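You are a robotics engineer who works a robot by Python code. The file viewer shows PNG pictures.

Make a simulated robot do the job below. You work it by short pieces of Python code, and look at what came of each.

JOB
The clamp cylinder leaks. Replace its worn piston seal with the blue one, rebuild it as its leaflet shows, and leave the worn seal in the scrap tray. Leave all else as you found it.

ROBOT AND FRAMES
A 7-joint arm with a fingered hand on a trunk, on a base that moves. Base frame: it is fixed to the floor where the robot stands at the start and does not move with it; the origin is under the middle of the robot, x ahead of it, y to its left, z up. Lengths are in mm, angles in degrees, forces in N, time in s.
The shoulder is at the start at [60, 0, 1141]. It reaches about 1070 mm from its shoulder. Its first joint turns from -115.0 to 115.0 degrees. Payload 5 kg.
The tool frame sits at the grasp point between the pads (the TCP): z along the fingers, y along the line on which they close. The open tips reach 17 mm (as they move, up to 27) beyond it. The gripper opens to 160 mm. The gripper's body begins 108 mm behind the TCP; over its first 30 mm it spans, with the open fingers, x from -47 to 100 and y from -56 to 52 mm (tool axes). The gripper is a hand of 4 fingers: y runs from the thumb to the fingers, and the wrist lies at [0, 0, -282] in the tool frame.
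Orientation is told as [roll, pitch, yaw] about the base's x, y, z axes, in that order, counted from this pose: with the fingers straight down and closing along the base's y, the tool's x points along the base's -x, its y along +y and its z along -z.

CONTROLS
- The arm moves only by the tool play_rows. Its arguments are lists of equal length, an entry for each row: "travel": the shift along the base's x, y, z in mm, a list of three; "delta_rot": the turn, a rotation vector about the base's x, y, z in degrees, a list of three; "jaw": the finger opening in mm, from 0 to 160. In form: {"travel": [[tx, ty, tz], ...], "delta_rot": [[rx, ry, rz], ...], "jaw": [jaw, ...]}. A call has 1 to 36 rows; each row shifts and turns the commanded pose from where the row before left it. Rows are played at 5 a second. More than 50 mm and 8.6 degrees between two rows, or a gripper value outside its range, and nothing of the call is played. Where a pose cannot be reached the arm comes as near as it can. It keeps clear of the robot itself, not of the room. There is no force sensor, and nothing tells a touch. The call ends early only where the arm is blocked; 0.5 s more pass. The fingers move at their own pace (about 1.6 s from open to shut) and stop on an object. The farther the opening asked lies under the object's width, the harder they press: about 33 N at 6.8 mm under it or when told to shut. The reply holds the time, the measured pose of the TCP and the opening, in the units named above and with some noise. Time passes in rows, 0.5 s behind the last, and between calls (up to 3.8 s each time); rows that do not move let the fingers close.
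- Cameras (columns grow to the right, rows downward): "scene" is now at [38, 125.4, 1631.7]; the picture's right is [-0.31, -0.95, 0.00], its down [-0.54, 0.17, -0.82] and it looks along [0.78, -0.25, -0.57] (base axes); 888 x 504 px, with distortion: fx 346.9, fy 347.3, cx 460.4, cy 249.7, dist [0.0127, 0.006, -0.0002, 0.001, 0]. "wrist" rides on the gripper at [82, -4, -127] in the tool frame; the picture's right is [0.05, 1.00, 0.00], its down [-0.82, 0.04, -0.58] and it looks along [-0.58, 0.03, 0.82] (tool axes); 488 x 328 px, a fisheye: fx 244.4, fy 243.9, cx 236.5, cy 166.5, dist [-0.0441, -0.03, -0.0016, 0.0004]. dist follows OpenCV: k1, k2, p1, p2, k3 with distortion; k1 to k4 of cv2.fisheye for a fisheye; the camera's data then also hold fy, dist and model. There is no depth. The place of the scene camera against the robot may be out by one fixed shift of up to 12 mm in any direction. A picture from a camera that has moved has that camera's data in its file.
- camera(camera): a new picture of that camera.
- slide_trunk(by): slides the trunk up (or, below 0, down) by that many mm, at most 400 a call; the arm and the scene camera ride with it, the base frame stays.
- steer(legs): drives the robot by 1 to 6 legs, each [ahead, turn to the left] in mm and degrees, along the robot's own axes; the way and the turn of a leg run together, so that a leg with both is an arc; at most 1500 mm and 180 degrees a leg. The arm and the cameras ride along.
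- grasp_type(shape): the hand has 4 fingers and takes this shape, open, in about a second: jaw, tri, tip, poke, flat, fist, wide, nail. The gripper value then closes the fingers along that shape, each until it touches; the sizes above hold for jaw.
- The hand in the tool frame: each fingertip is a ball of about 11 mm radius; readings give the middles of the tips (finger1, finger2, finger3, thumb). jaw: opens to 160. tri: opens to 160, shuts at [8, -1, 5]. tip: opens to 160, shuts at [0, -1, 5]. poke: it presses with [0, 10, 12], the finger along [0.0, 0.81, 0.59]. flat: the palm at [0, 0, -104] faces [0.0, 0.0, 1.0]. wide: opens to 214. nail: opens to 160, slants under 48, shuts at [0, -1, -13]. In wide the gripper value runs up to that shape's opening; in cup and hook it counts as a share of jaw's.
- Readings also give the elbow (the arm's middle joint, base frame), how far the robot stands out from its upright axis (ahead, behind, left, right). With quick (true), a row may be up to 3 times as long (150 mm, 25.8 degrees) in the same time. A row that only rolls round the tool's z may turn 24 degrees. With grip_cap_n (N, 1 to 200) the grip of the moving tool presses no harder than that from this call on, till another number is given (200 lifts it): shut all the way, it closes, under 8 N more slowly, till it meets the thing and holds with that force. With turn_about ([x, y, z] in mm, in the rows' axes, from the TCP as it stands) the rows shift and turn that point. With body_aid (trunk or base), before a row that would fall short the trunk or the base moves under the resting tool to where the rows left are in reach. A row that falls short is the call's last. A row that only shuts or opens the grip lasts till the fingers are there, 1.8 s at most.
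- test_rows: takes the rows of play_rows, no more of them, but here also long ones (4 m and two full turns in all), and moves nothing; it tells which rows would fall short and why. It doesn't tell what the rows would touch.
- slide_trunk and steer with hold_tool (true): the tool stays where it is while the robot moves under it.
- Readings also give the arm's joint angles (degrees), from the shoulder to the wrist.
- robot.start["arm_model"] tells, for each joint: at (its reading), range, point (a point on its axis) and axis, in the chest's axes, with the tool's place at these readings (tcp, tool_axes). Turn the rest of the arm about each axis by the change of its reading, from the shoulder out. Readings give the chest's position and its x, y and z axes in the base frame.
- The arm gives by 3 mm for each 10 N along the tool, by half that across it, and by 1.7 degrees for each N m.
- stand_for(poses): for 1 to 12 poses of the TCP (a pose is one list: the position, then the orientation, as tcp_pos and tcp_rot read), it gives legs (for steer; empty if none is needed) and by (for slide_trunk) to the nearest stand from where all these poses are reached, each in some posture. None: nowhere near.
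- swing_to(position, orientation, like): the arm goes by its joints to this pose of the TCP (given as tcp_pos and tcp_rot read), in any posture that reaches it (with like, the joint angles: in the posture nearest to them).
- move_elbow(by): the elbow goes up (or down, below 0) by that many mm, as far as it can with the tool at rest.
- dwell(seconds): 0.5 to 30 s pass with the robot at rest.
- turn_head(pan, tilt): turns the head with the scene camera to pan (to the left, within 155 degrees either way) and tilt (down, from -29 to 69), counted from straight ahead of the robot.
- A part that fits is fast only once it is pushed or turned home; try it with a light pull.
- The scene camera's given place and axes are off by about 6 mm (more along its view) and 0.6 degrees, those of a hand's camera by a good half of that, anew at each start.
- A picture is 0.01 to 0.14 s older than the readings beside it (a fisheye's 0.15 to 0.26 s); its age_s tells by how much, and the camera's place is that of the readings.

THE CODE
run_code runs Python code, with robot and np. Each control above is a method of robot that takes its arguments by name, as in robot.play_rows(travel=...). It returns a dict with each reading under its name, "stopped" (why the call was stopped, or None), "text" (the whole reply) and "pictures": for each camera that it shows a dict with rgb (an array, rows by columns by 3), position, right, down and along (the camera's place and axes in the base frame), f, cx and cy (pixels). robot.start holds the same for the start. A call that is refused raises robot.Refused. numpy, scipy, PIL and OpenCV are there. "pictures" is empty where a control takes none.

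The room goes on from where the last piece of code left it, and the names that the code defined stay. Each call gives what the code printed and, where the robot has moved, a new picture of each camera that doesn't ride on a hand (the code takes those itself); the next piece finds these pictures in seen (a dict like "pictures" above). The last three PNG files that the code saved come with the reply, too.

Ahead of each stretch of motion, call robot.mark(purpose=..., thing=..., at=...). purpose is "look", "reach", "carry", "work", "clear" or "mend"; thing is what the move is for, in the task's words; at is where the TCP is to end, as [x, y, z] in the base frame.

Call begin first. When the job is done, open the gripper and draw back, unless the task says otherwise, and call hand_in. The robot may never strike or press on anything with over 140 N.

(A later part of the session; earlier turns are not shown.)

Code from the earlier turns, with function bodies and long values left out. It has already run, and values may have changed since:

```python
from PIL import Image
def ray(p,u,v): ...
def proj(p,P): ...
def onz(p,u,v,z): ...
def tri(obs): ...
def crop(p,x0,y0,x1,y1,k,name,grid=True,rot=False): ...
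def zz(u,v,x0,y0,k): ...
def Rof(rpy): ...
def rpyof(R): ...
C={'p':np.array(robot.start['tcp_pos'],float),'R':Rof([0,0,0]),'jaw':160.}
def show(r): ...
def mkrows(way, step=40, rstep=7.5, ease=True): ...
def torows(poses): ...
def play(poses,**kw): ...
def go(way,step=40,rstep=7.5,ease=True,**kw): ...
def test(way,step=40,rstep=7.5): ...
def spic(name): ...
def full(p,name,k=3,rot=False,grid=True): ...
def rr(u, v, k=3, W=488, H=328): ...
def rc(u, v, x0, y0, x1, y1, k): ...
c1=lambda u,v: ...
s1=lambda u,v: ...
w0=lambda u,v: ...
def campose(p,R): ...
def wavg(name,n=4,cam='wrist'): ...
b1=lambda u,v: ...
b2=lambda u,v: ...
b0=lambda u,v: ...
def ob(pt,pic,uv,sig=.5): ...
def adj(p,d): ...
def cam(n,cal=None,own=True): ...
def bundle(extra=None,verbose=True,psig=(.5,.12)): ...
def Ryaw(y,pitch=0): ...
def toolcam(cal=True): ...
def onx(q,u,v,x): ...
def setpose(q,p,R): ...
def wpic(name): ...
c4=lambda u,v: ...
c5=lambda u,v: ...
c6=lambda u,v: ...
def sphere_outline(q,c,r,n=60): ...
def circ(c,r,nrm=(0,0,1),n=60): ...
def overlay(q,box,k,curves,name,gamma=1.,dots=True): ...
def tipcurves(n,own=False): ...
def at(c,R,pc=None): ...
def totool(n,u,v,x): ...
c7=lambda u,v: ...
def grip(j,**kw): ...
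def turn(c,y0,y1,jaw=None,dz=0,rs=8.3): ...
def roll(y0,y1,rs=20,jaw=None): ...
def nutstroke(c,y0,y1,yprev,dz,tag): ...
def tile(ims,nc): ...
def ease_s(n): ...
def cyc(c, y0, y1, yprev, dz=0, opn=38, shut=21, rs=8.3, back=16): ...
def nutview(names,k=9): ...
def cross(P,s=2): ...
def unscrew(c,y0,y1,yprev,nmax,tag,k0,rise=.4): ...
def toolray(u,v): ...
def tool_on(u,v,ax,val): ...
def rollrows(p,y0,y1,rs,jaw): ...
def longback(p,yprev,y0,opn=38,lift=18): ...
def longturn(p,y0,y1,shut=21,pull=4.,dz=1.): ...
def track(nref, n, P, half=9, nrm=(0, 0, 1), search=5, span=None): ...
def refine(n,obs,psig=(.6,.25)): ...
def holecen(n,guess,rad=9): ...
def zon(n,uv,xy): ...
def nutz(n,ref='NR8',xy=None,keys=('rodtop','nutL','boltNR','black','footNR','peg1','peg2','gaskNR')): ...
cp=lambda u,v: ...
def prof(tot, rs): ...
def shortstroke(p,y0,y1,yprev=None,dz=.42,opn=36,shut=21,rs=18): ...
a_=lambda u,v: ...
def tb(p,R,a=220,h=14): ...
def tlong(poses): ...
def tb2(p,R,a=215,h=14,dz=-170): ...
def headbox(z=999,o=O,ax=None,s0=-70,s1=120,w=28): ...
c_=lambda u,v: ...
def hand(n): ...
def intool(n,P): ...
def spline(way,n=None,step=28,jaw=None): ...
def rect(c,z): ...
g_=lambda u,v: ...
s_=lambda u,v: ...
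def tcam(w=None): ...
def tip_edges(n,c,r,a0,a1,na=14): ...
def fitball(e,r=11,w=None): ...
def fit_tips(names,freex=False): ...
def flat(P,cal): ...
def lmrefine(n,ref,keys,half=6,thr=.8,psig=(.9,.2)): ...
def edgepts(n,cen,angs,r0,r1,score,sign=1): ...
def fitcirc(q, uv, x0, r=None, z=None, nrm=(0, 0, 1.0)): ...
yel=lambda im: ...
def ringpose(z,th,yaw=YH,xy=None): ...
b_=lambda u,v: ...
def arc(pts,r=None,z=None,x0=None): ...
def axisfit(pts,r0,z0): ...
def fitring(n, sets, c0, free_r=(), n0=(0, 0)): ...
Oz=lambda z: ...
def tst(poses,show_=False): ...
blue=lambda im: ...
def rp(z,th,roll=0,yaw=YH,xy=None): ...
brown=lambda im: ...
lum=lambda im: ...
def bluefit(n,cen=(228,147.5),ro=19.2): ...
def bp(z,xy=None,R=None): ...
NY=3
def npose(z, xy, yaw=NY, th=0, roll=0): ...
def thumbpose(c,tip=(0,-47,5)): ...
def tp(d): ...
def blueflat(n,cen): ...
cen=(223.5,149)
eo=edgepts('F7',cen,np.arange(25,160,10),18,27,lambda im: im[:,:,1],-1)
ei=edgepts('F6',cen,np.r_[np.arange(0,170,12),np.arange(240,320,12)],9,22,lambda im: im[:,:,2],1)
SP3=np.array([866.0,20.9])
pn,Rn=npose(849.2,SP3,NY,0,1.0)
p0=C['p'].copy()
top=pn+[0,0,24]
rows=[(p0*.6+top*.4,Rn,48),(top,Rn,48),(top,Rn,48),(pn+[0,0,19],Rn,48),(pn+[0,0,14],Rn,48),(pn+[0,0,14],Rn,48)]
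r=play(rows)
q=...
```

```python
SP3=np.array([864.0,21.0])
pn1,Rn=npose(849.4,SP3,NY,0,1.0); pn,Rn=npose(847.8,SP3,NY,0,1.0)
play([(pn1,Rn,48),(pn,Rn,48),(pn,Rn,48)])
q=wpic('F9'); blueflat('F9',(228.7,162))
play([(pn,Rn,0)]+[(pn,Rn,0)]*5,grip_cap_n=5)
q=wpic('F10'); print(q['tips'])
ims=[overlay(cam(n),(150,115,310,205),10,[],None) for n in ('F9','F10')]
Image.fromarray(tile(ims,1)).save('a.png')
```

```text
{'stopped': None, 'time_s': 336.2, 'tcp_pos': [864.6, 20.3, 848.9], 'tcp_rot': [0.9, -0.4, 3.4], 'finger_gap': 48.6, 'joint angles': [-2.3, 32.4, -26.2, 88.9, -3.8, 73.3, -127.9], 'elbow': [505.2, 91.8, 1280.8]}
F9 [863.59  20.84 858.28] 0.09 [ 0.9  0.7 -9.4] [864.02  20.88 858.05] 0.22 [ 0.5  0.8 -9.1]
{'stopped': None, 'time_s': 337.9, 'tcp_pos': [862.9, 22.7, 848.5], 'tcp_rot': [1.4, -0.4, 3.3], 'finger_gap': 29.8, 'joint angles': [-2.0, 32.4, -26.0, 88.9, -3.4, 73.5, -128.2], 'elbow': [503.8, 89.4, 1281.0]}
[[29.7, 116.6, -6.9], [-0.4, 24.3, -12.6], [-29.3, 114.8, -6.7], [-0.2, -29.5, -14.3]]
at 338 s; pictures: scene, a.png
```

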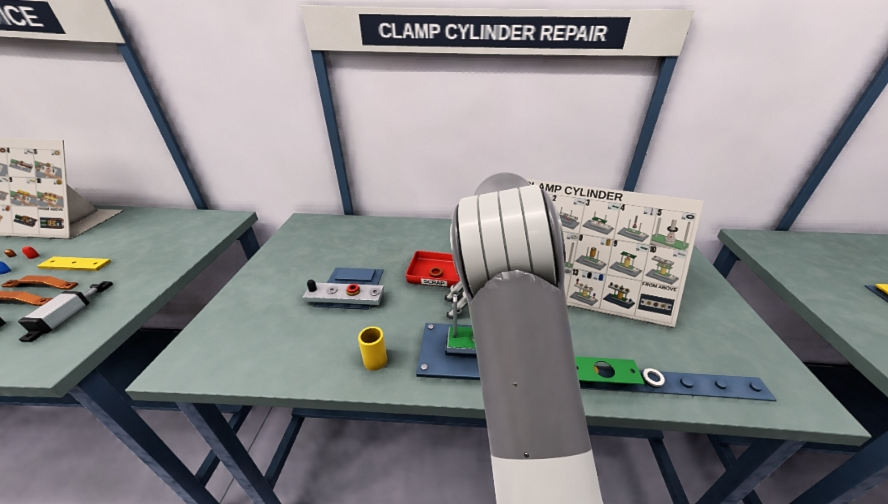

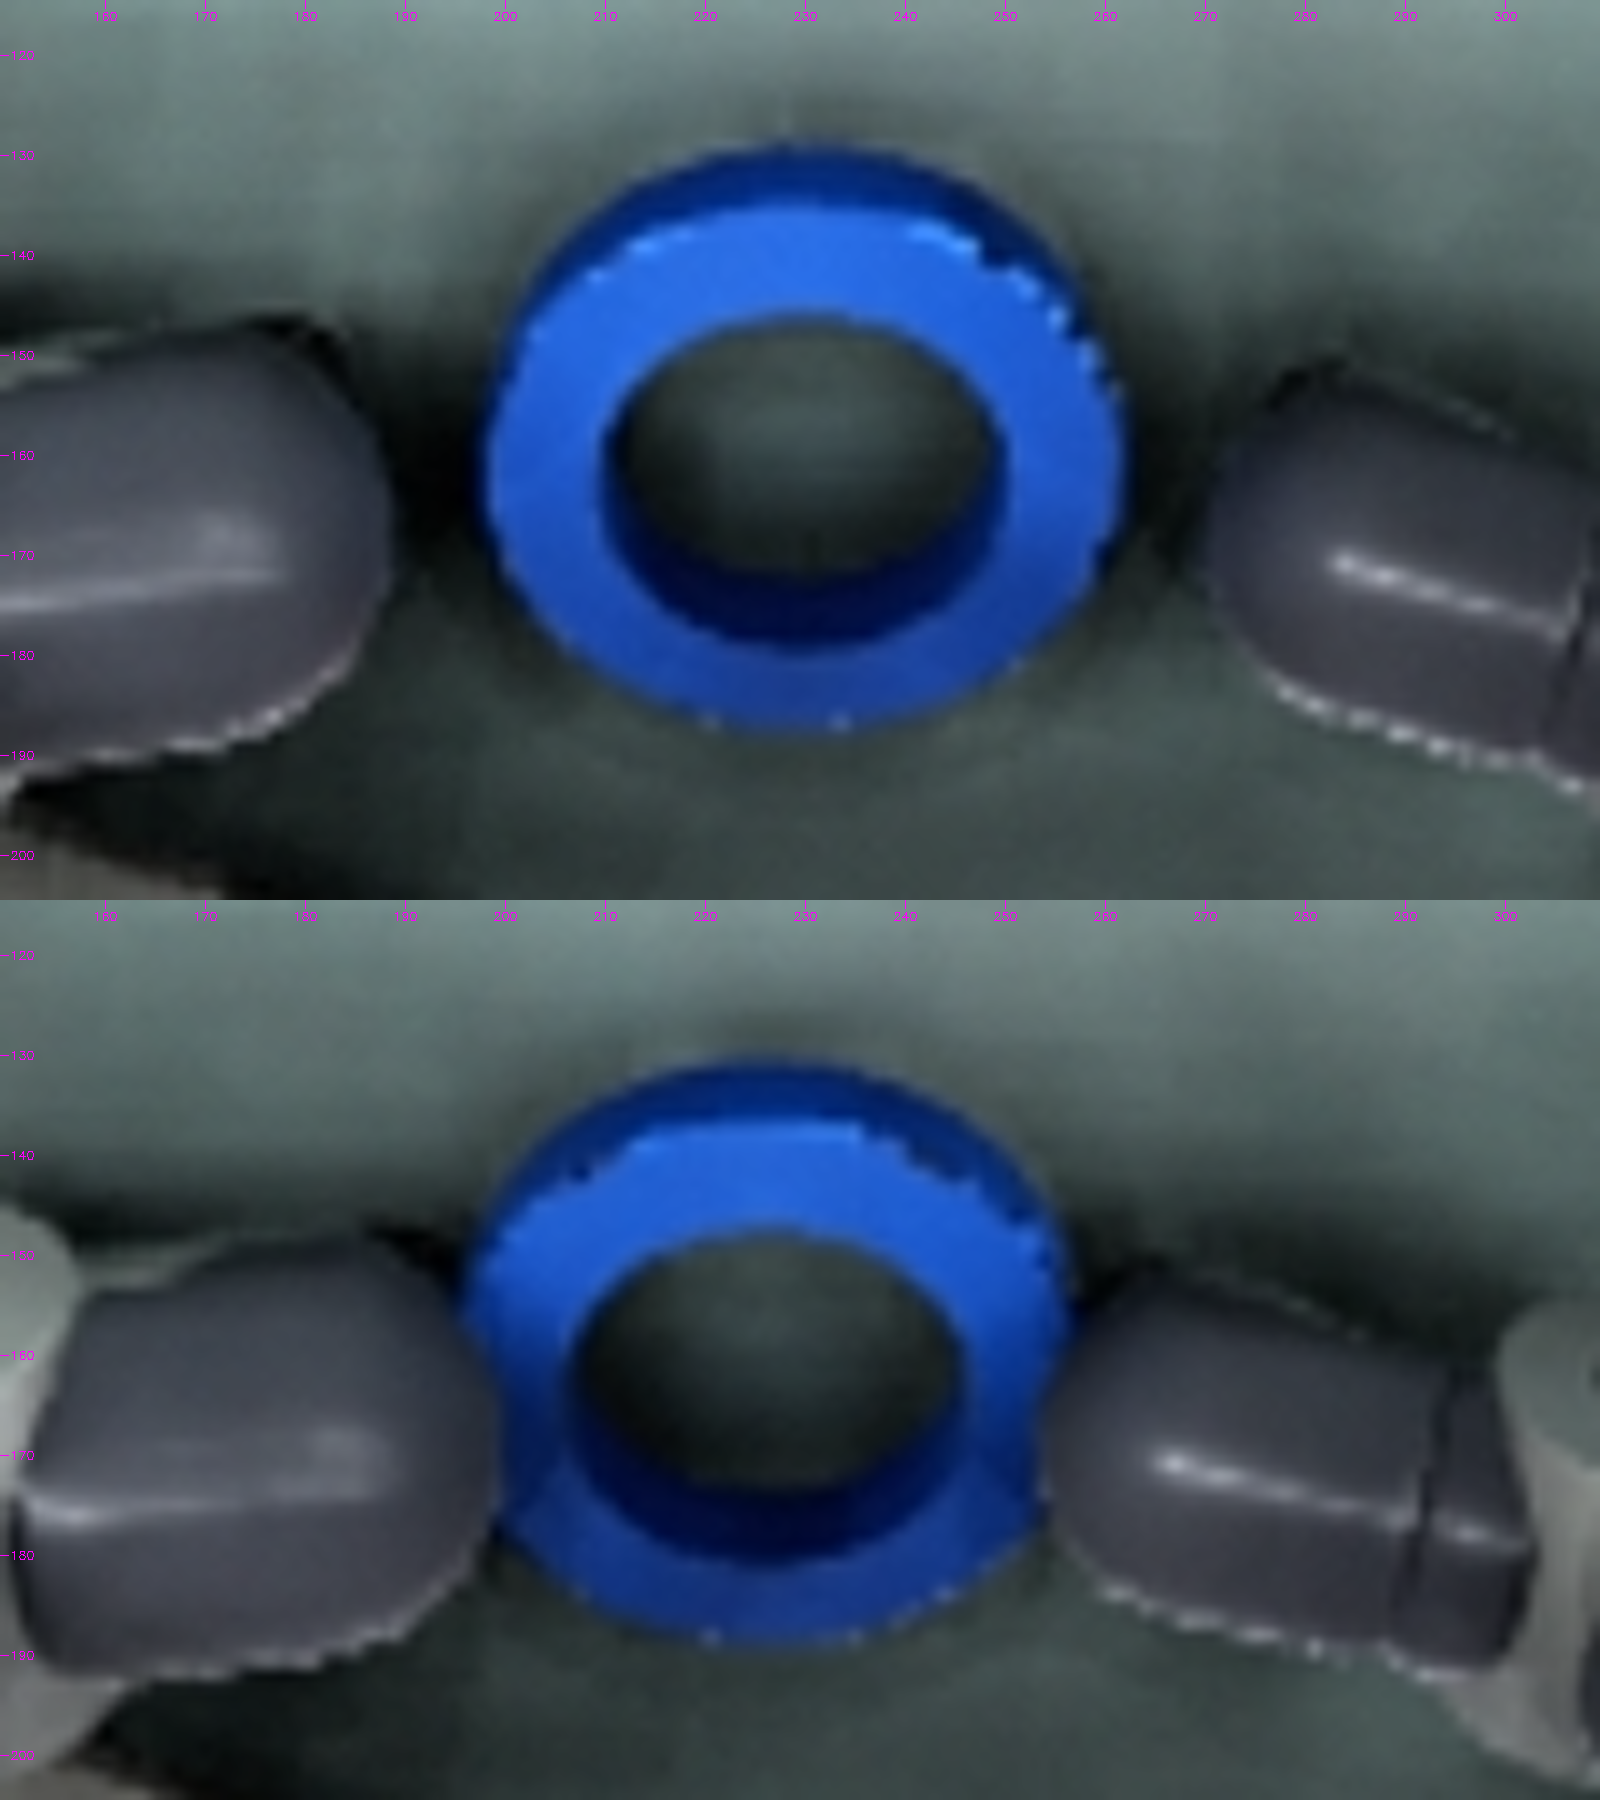

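```python
q=wpic('F11')
play([(pn+[0,0,d],Rn,0) for d in (4,12,20,26,26)])
q=wpic('F12'); print(q['tips'])
r=robot.dwell(seconds=2); show(r)
q=wpic('F13'); print(q['tips'])
ims=[overlay(cam(n),(175,115,285,200),8,[],None) for n in ('F10','F11','F12','F13')]
Image.fromarray(tile(ims,2)).save('a.png')
```

```text
{'stopped': None, 'time_s': 339.4, 'tcp_pos': [864.4, 20.7, 873.5], 'tcp_rot': [1.1, -0.4, 3.4], 'finger_gap': 15.9, 'joint angles': [-2.1, 31.1, -26.3, 87.2, -5.8, 77.0, -128.6], 'elbow': [496.6, 85.8, 1283.8]}
[[29.8, 123.9, -13.8], [0.1, 16.5, -12.3], [-30.3, 122.9, -14.4], [0.1, -22.4, -13.9]]
{'stopped': None, 'time_s': 341.8, 'tcp_pos': [864.4, 20.8, 873.3], 'tcp_rot': [1.1, -0.3, 3.4], 'finger_gap': 0.0, 'joint angles': [-2.1, 31.1, -26.3, 87.2, -5.8, 77.0, -128.5], 'elbow': [496.6, 85.8, 1283.8]}
[[29.1, 101.0, 1.3], [0.4, 6.6, -12.3], [-29.8, 100.5, 1.8], [0.1, -13.2, -14.3]]
at 342 s; pictures: scene, a.png
```

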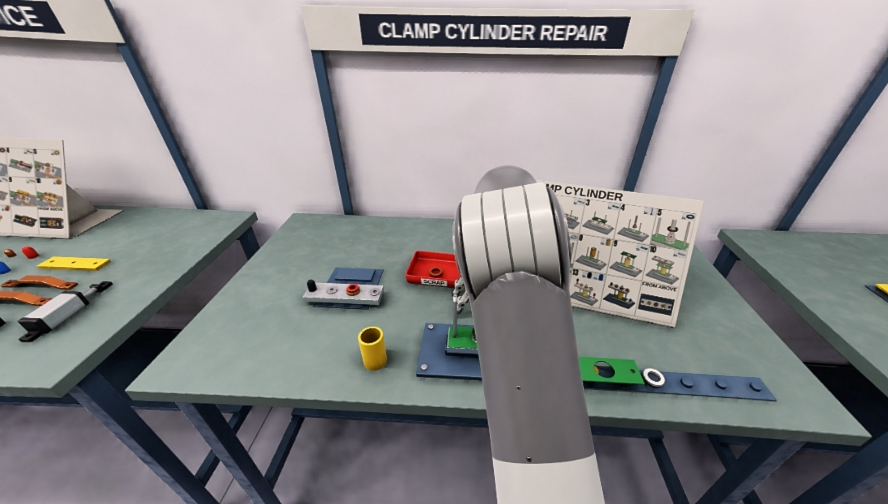

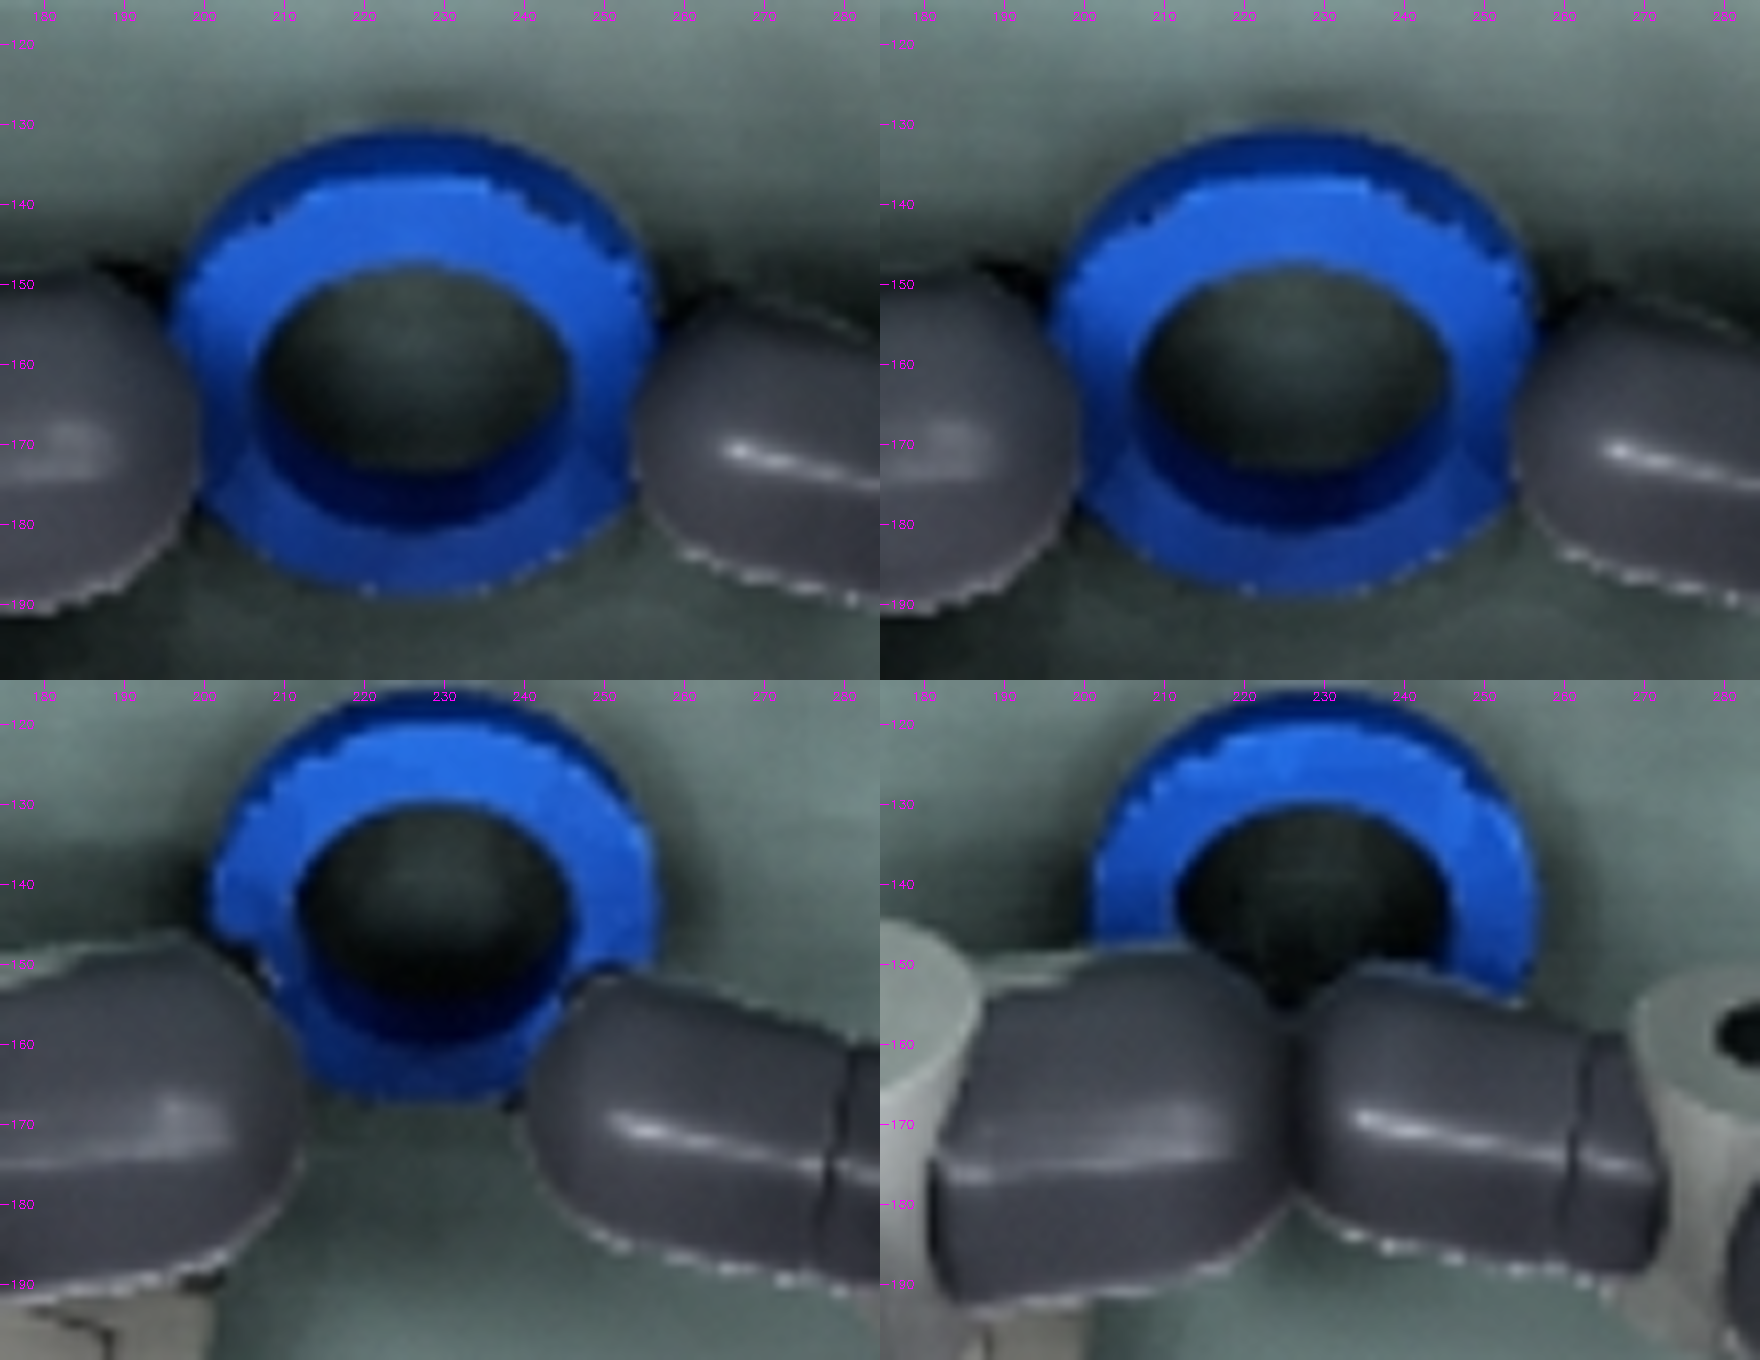

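```python
def holefit(n,cen,angs=np.arange(0,360,10),z=None):
    ei=edgepts(n,cen,angs,9,24,lambda im: im[:,:,2],1); p,R=hand(n)
    c,r_,e=fitcirc(cam(n),ei,p+R@[0,0,0],r=12.3) if z is None else fitcirc(cam(n),ei,[p[0],p[1],12.3],z=z)
    print(n,c,r_,e,intool(n,c).round(2)); return c
holefit('F8',(229.5,160.5)); holefit('F9',(229.7,162.7)); holefit('F10',(226.3,164),np.r_[np.arange(20,165,10),np.arange(215,330,10)]); holefit('F11',(226.3,164),np.r_[np.arange(20,165,10),np.arange(215,330,10)])
holefit('F12',(228.7,145),np.r_[np.arange(0,185,10),np.arange(235,310,10)]); holefit('F12',(228.7,145),np.r_[np.arange(0,185,10),np.arange(235,310,10)],z=856.7)
ims=[overlay(cam(n),(180,135,275,195),16,[],None,0.5) for n in ('F10','F12')]
Image.fromarray(tile(ims,1)).save('a.png')
ims=[overlay(cam(n),(330,100,460,260),7,[],None,1) for n in ('F9','F10')]
Image.fromarray(tile(ims,2)).save('b.png')
```

```text
F8 [863.74  22.06 857.53] 12.3 0.15 [ 2.19  0.36 -9.44]
F9 [863.88  20.96 858.22] 12.3 0.18 [ 0.61  0.85 -9.31]
F10 [863.11  21.16 858.52] 12.3 0.2 [ -0.19  -1.3  -10.05]
F11 [863.01  21.11 858.64] 12.3 0.18 [ -0.09  -1.35 -10.18]
F12 [865.82  20.92 858.81] 12.3 0.22 [-1.33 -0.15 14.7 ]
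F12 [867.08  21.04 856.7 ] 12.48 0.22 [-2.58 -0.14 16.82]
at 342 s; pictures: a.png, b.png
```

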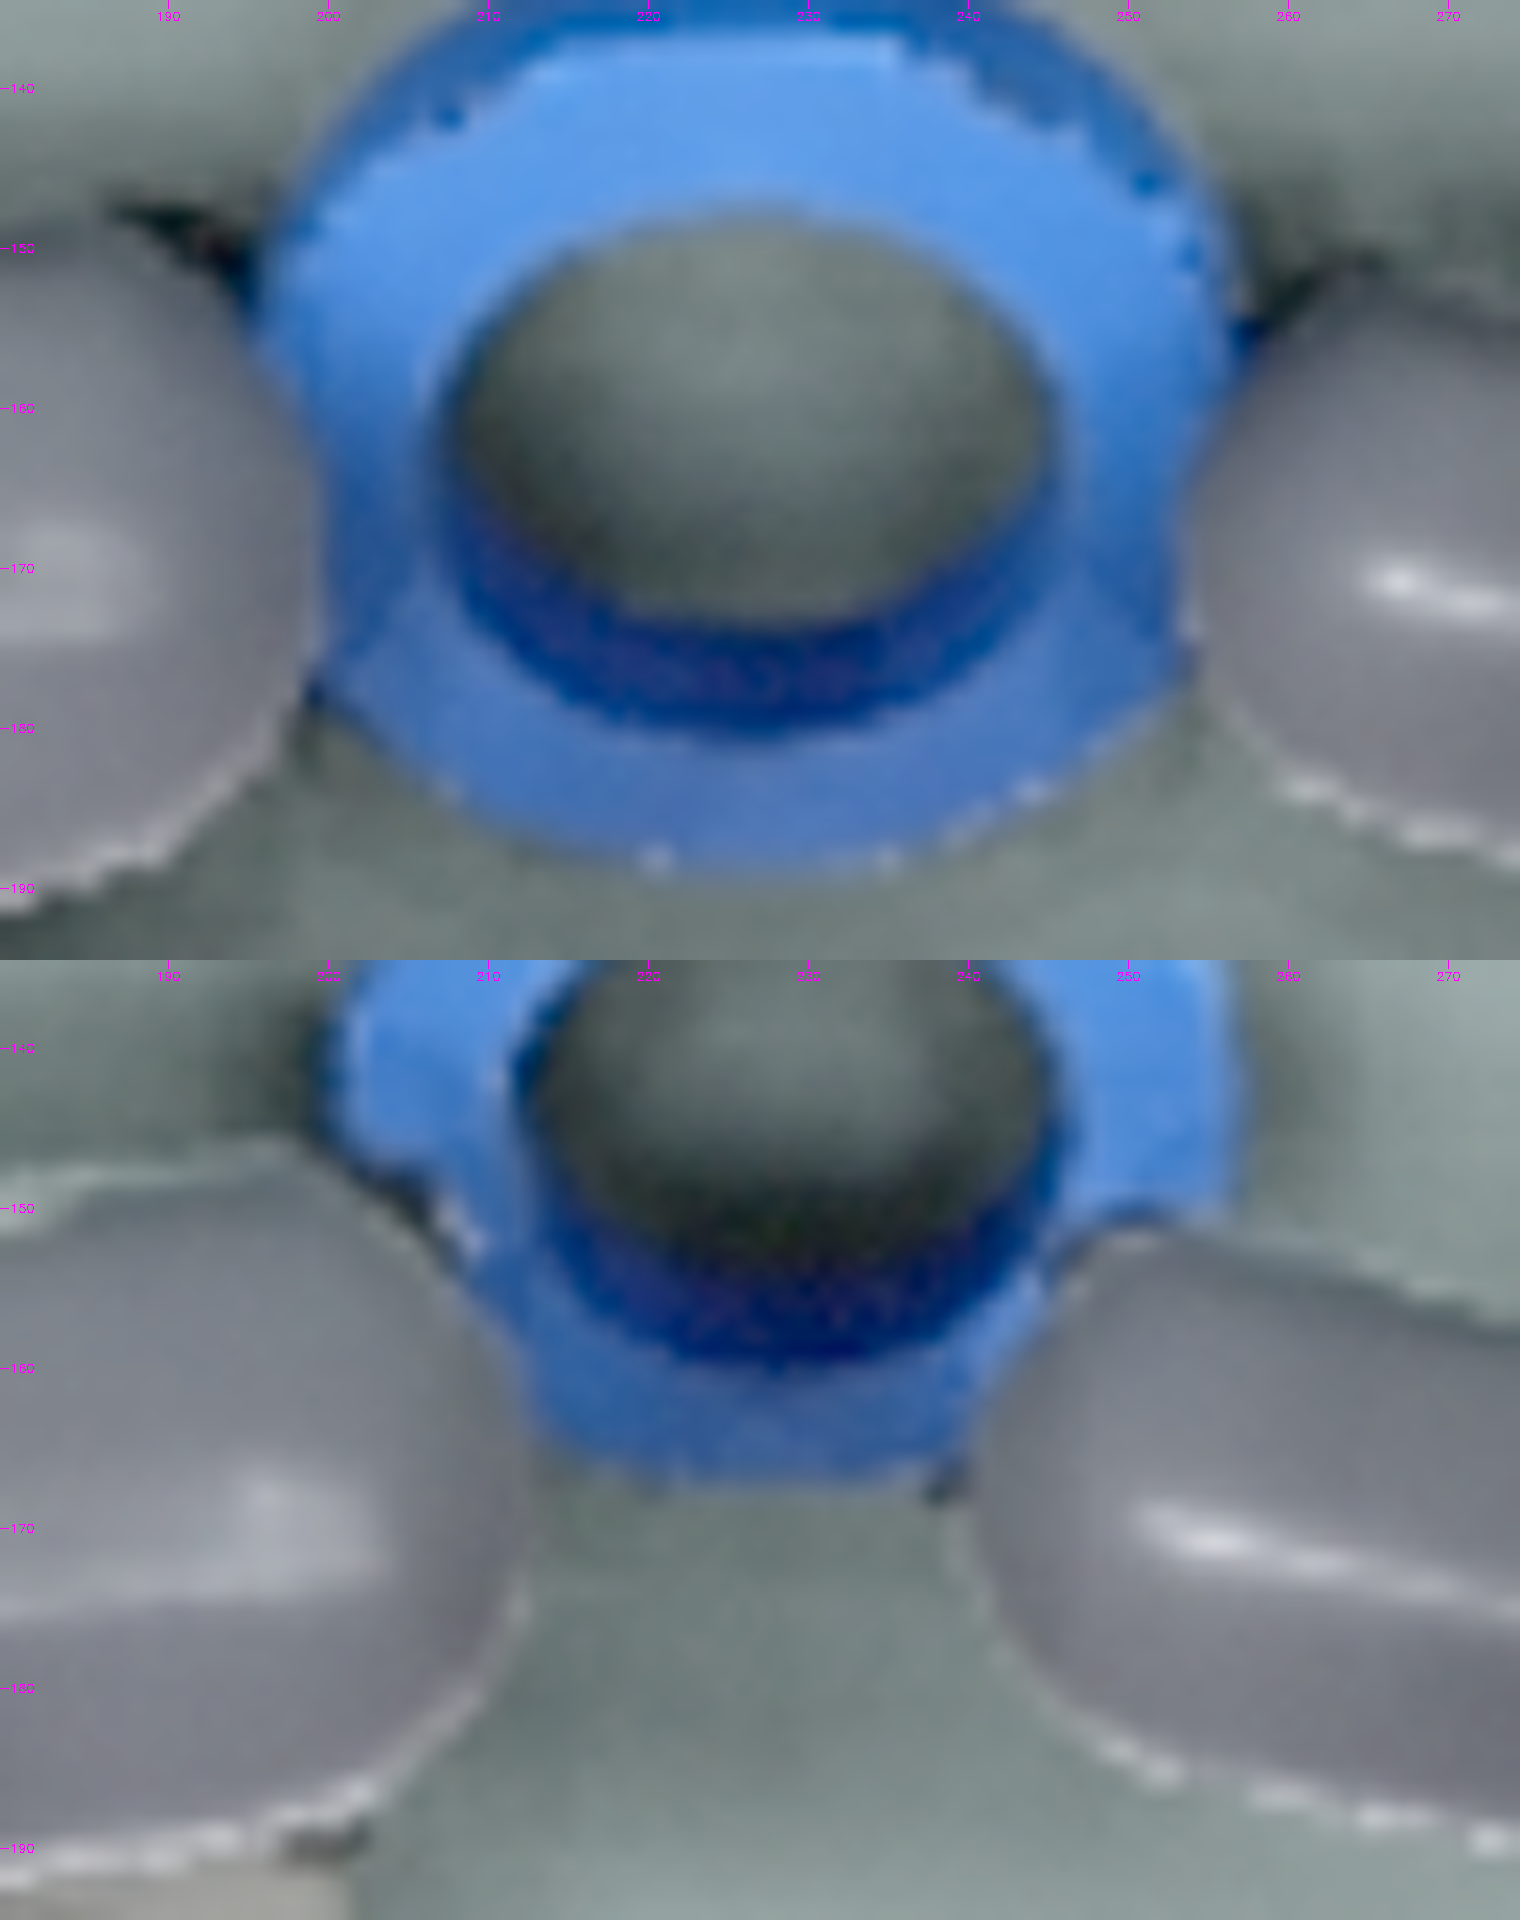

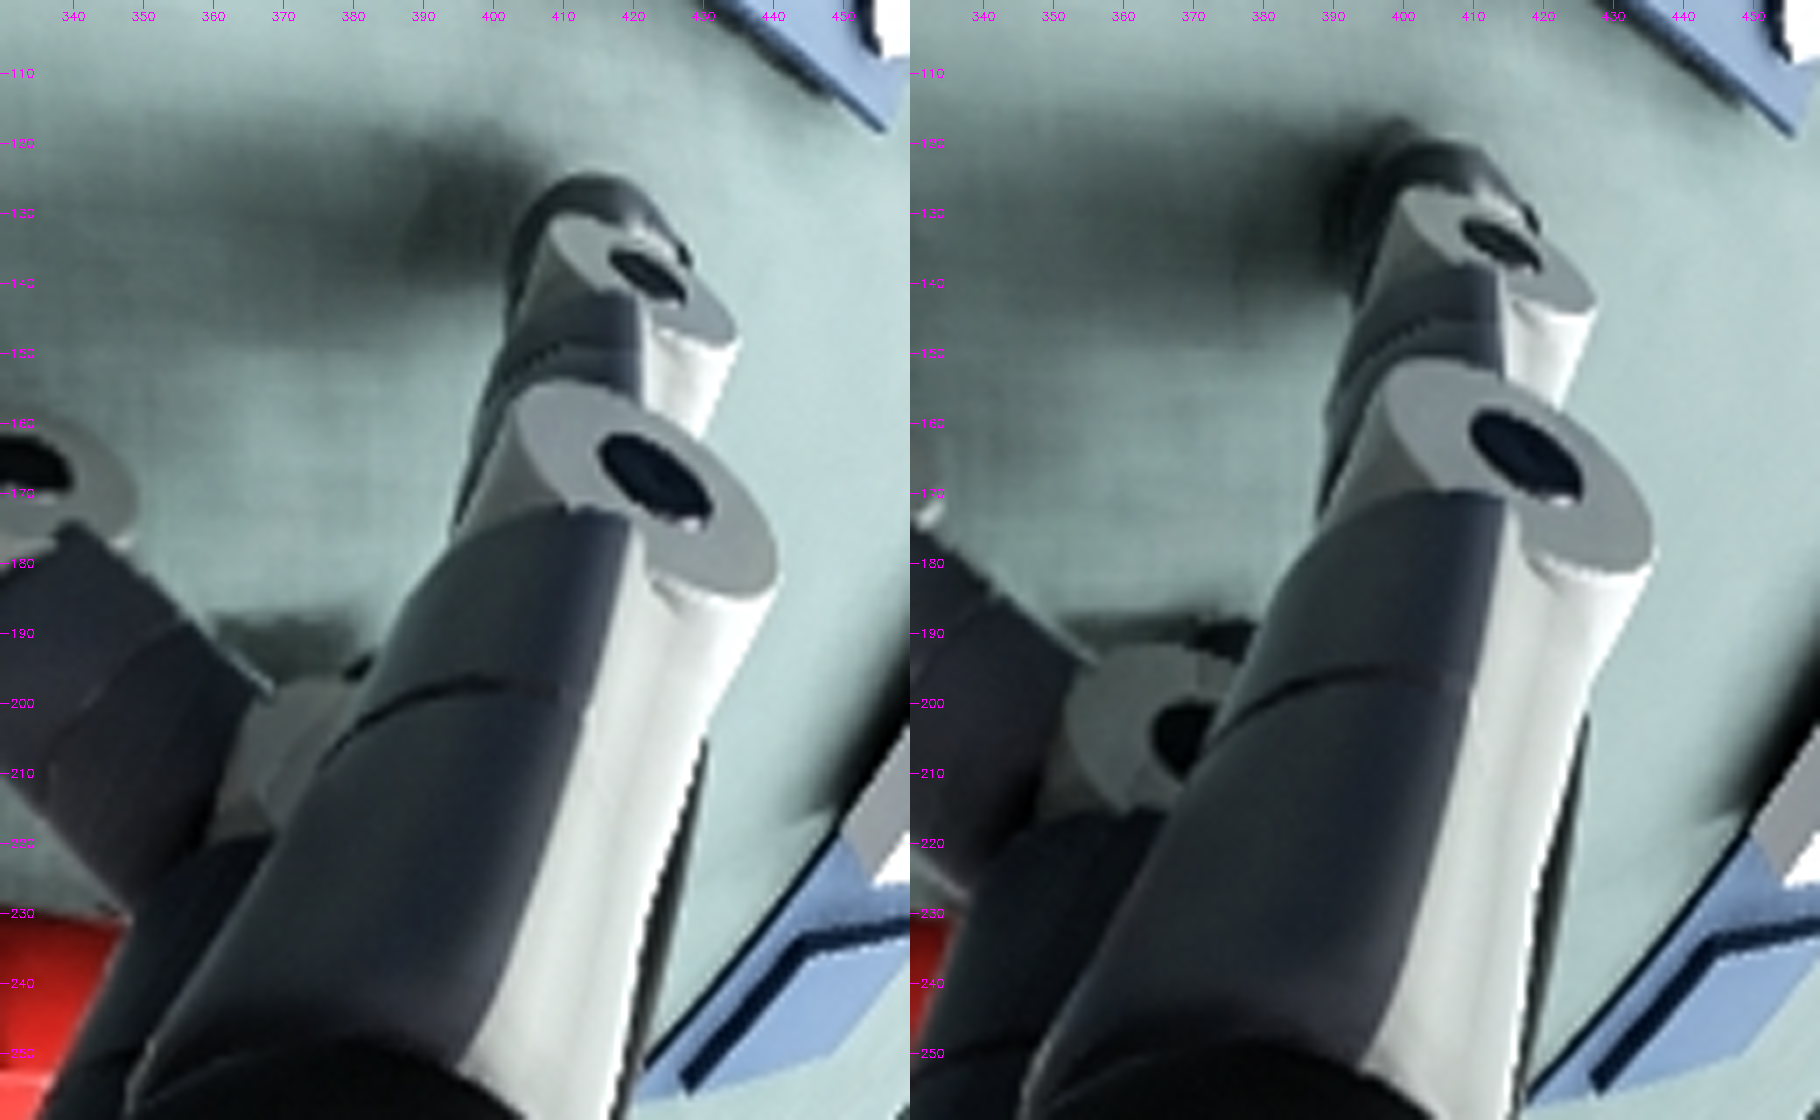

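```python
SP3=np.array([866.0,22.5])
pn,Rn=npose(847.0,SP3,NY,0,0.5)
robot.mark(purpose='mend',thing='blue seal',at=pn.round(1).tolist())
top=pn+[0,0,25]
r=play([(top,Rn,45),(top,Rn,45),(pn+[0,0,21],Rn,45),(pn+[0,0,17],Rn,45),(pn+[0,0,15],Rn,45)],grip_cap_n=3)
if r['finger_gap']>43:
    play([(pn+[0,0,d],Rn,45) for d in (9,4,1,0,0)])
    q=wpic('F14'); holefit('F14',(228,163)); print(q['tips'])
    play([(pn,Rn,34.5)]*5)
    q=wpic('F15'); holefit('F15',(227,163),np.r_[np.arange(20,165,10),np.arange(215,330,10)]); print(q['tips'])
    ims=[overlay(cam(n),(150,115,310,205),10,[],None) for n in ('F14','F15')]
    Image.fromarray(tile(ims,1)).save('a.png')
```

```text
{'stopped': None, 'time_s': 343.3, 'tcp_pos': [864.9, 23.0, 860.5], 'tcp_rot': [0.7, -0.2, 3.4], 'finger_gap': 46.6, 'joint angles': [-2.5, 31.8, -26.0, 87.8, -5.4, 75.3, -127.5], 'elbow': [499.7, 91.0, 1283.1]}
{'stopped': None, 'time_s': 344.7, 'tcp_pos': [866.5, 22.5, 848.0], 'tcp_rot': [0.7, -0.3, 3.4], 'finger_gap': 42.2, 'joint angles': [-2.1, 32.7, -25.6, 88.4, -4.4, 73.4, -127.2], 'elbow': [508.0, 90.7, 1277.3]}
F14 [866.12  21.36 857.92] 12.3 0.16 [ 0.39 -0.99 -9.94]
[[29.8, 119.3, -9.7], [-0.2, 30.5, -11.9], [-30.9, 120.0, -11.2], [0.3, -35.4, -14.9]]
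{'stopped': None, 'time_s': 346.2, 'tcp_pos': [866.6, 20.9, 847.9], 'tcp_rot': [0.7, -0.3, 3.4], 'finger_gap': 34.5, 'joint angles': [-2.0, 32.7, -25.6, 88.4, -4.4, 73.3, -127.2], 'elbow': [508.0, 90.7, 1277.3]}
F15 [865.81  20.63 857.89] 12.3 0.2 [  0.75  -0.1  -10.  ]
[[30.1, 125.3, -14.9], [-0.1, 26.8, -11.7], [-30.4, 126.1, -16.3], [-0.6, -30.3, -13.9]]
at 346 s; pictures: scene, a.png
```

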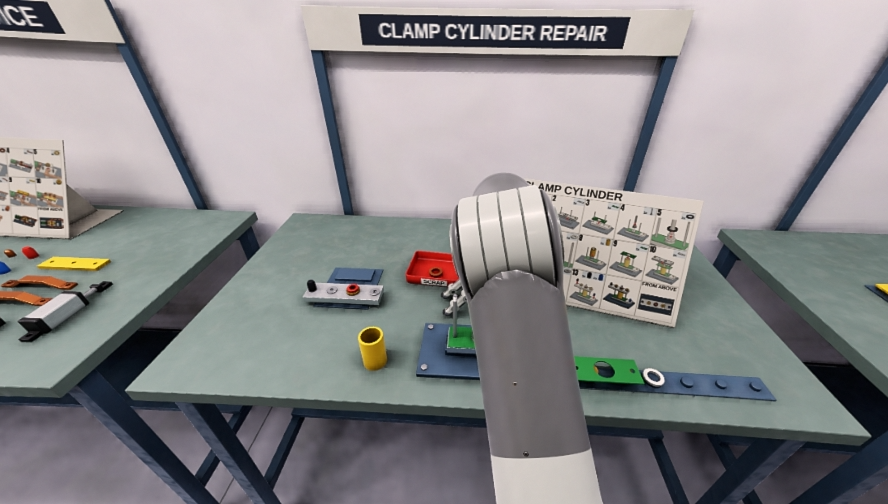

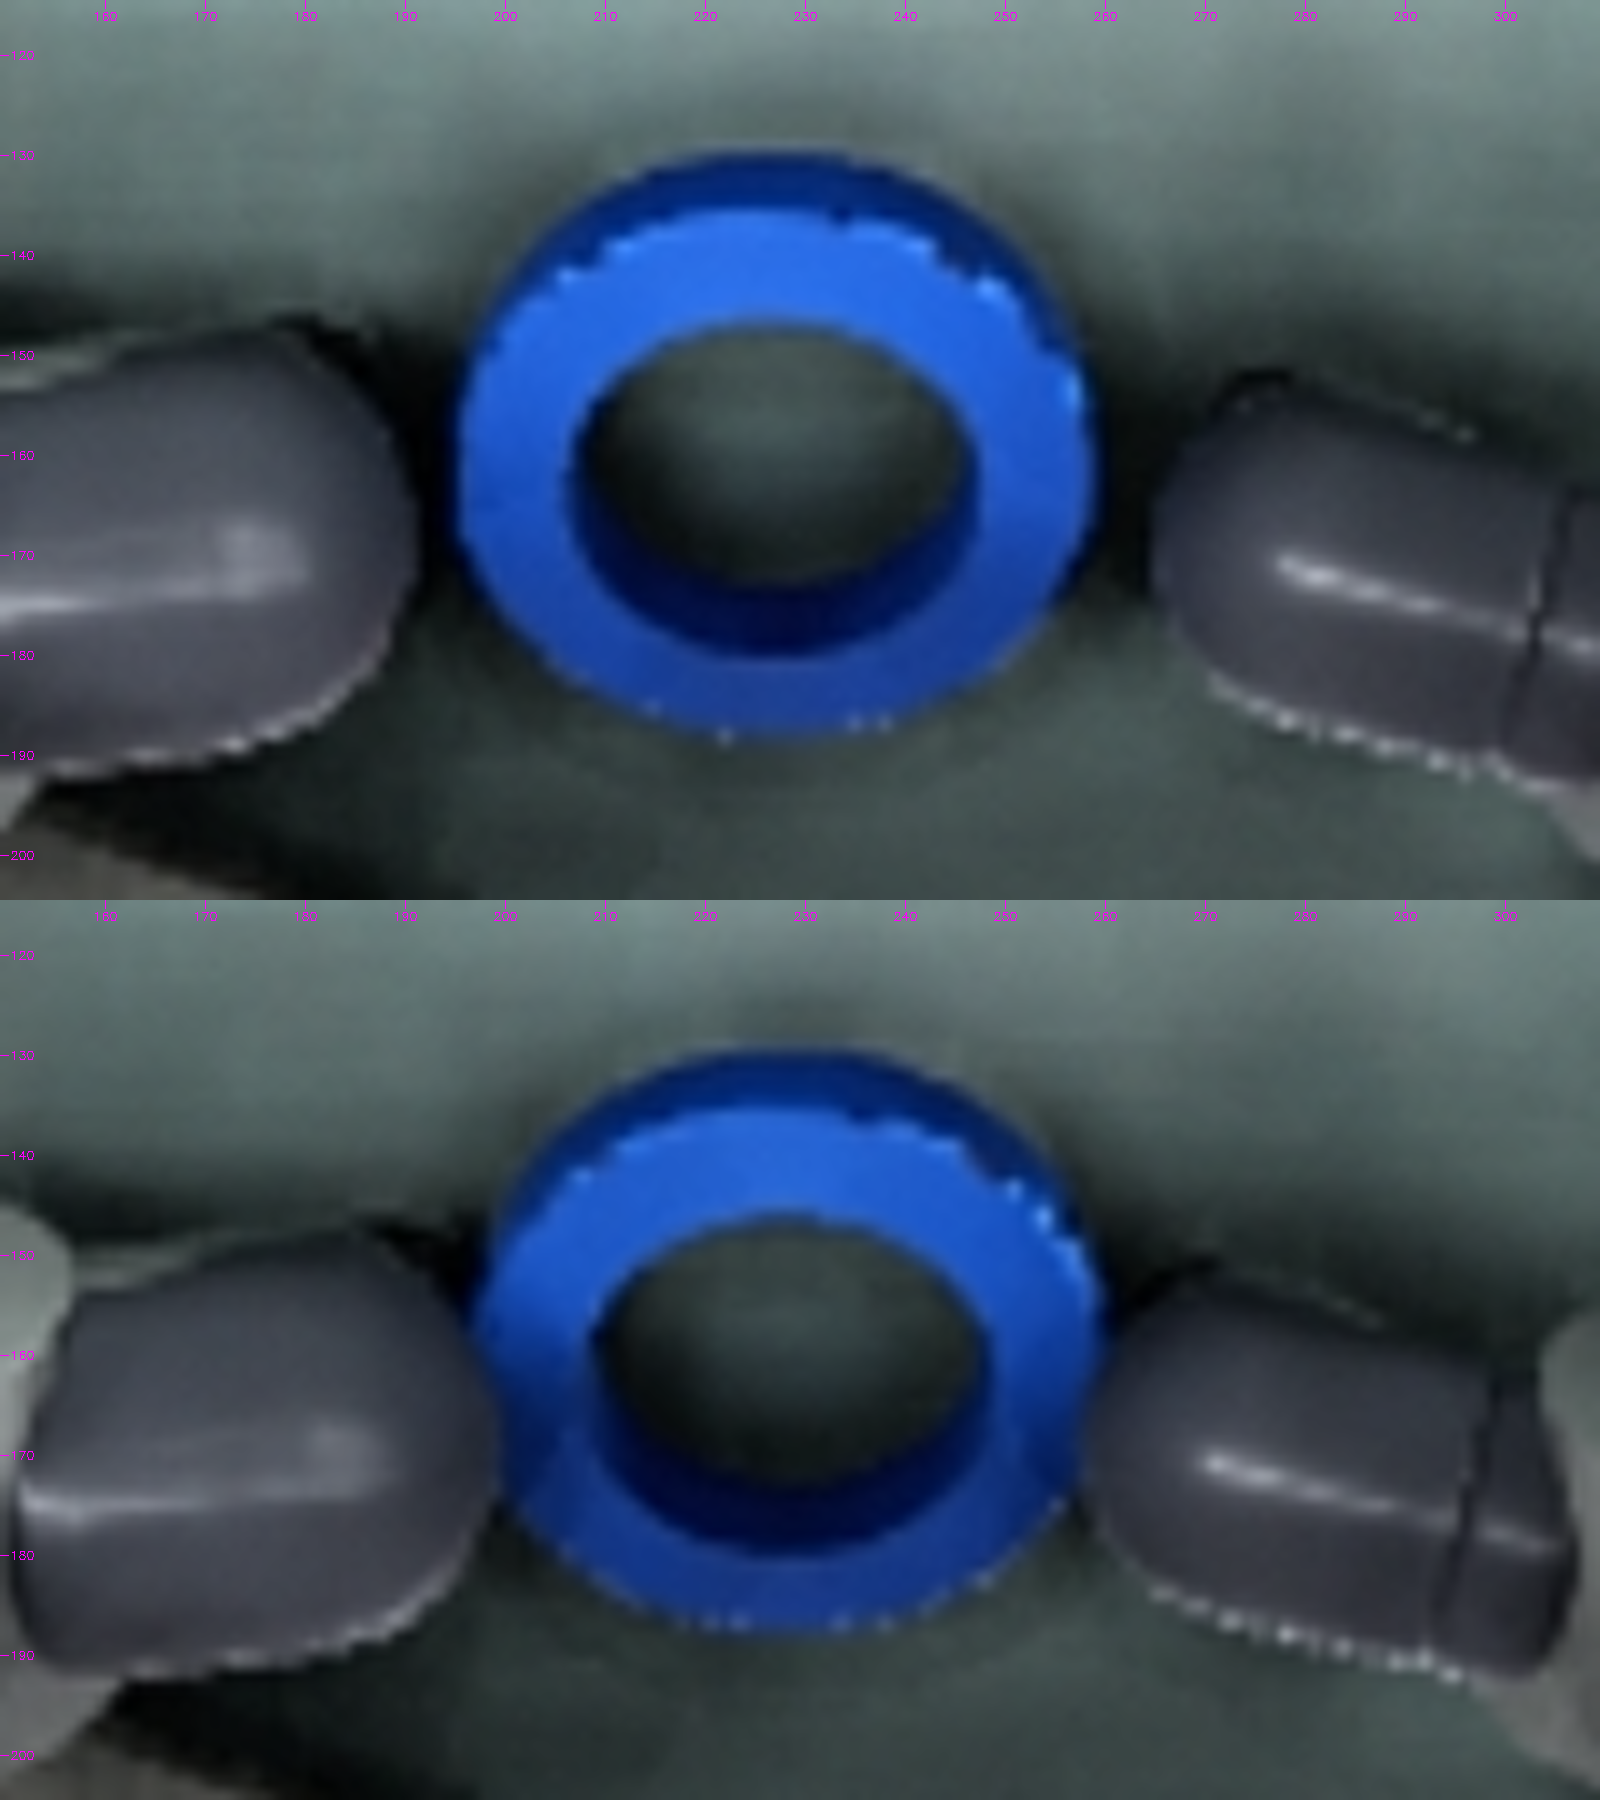

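```python
play([(pn+[0,0,d],Rn,34.5) for d in (2,4.5,7.5,10.5,13,13)])
q=wpic('F16'); holefit('F16',(228,160),np.r_[np.arange(20,165,10),np.arange(215,330,10)]); print(q['tips'])
ims=[overlay(cam(n),(150,115,310,205),10,[],None) for n in ('F15','F16')]
Image.fromarray(tile(ims,1)).save('a.png')
```

```text
{'stopped': None, 'time_s': 347.5, 'tcp_pos': [865.3, 22.3, 860.0], 'tcp_rot': [0.7, -0.2, 3.4], 'finger_gap': 35.1, 'joint angles': [-2.1, 31.9, -25.6, 87.8, -5.5, 75.0, -127.4], 'elbow': [501.8, 91.5, 1282.0]}
F16 [865.01  22.7  861.08] 12.3 0.18 [ 0.26  0.43 -1.08]
[[30.1, 125.3, -14.9], [0.1, 28.0, -12.4], [-29.8, 124.7, -14.9], [-0.6, -30.3, -13.9]]
at 348 s; pictures: scene, a.png
```

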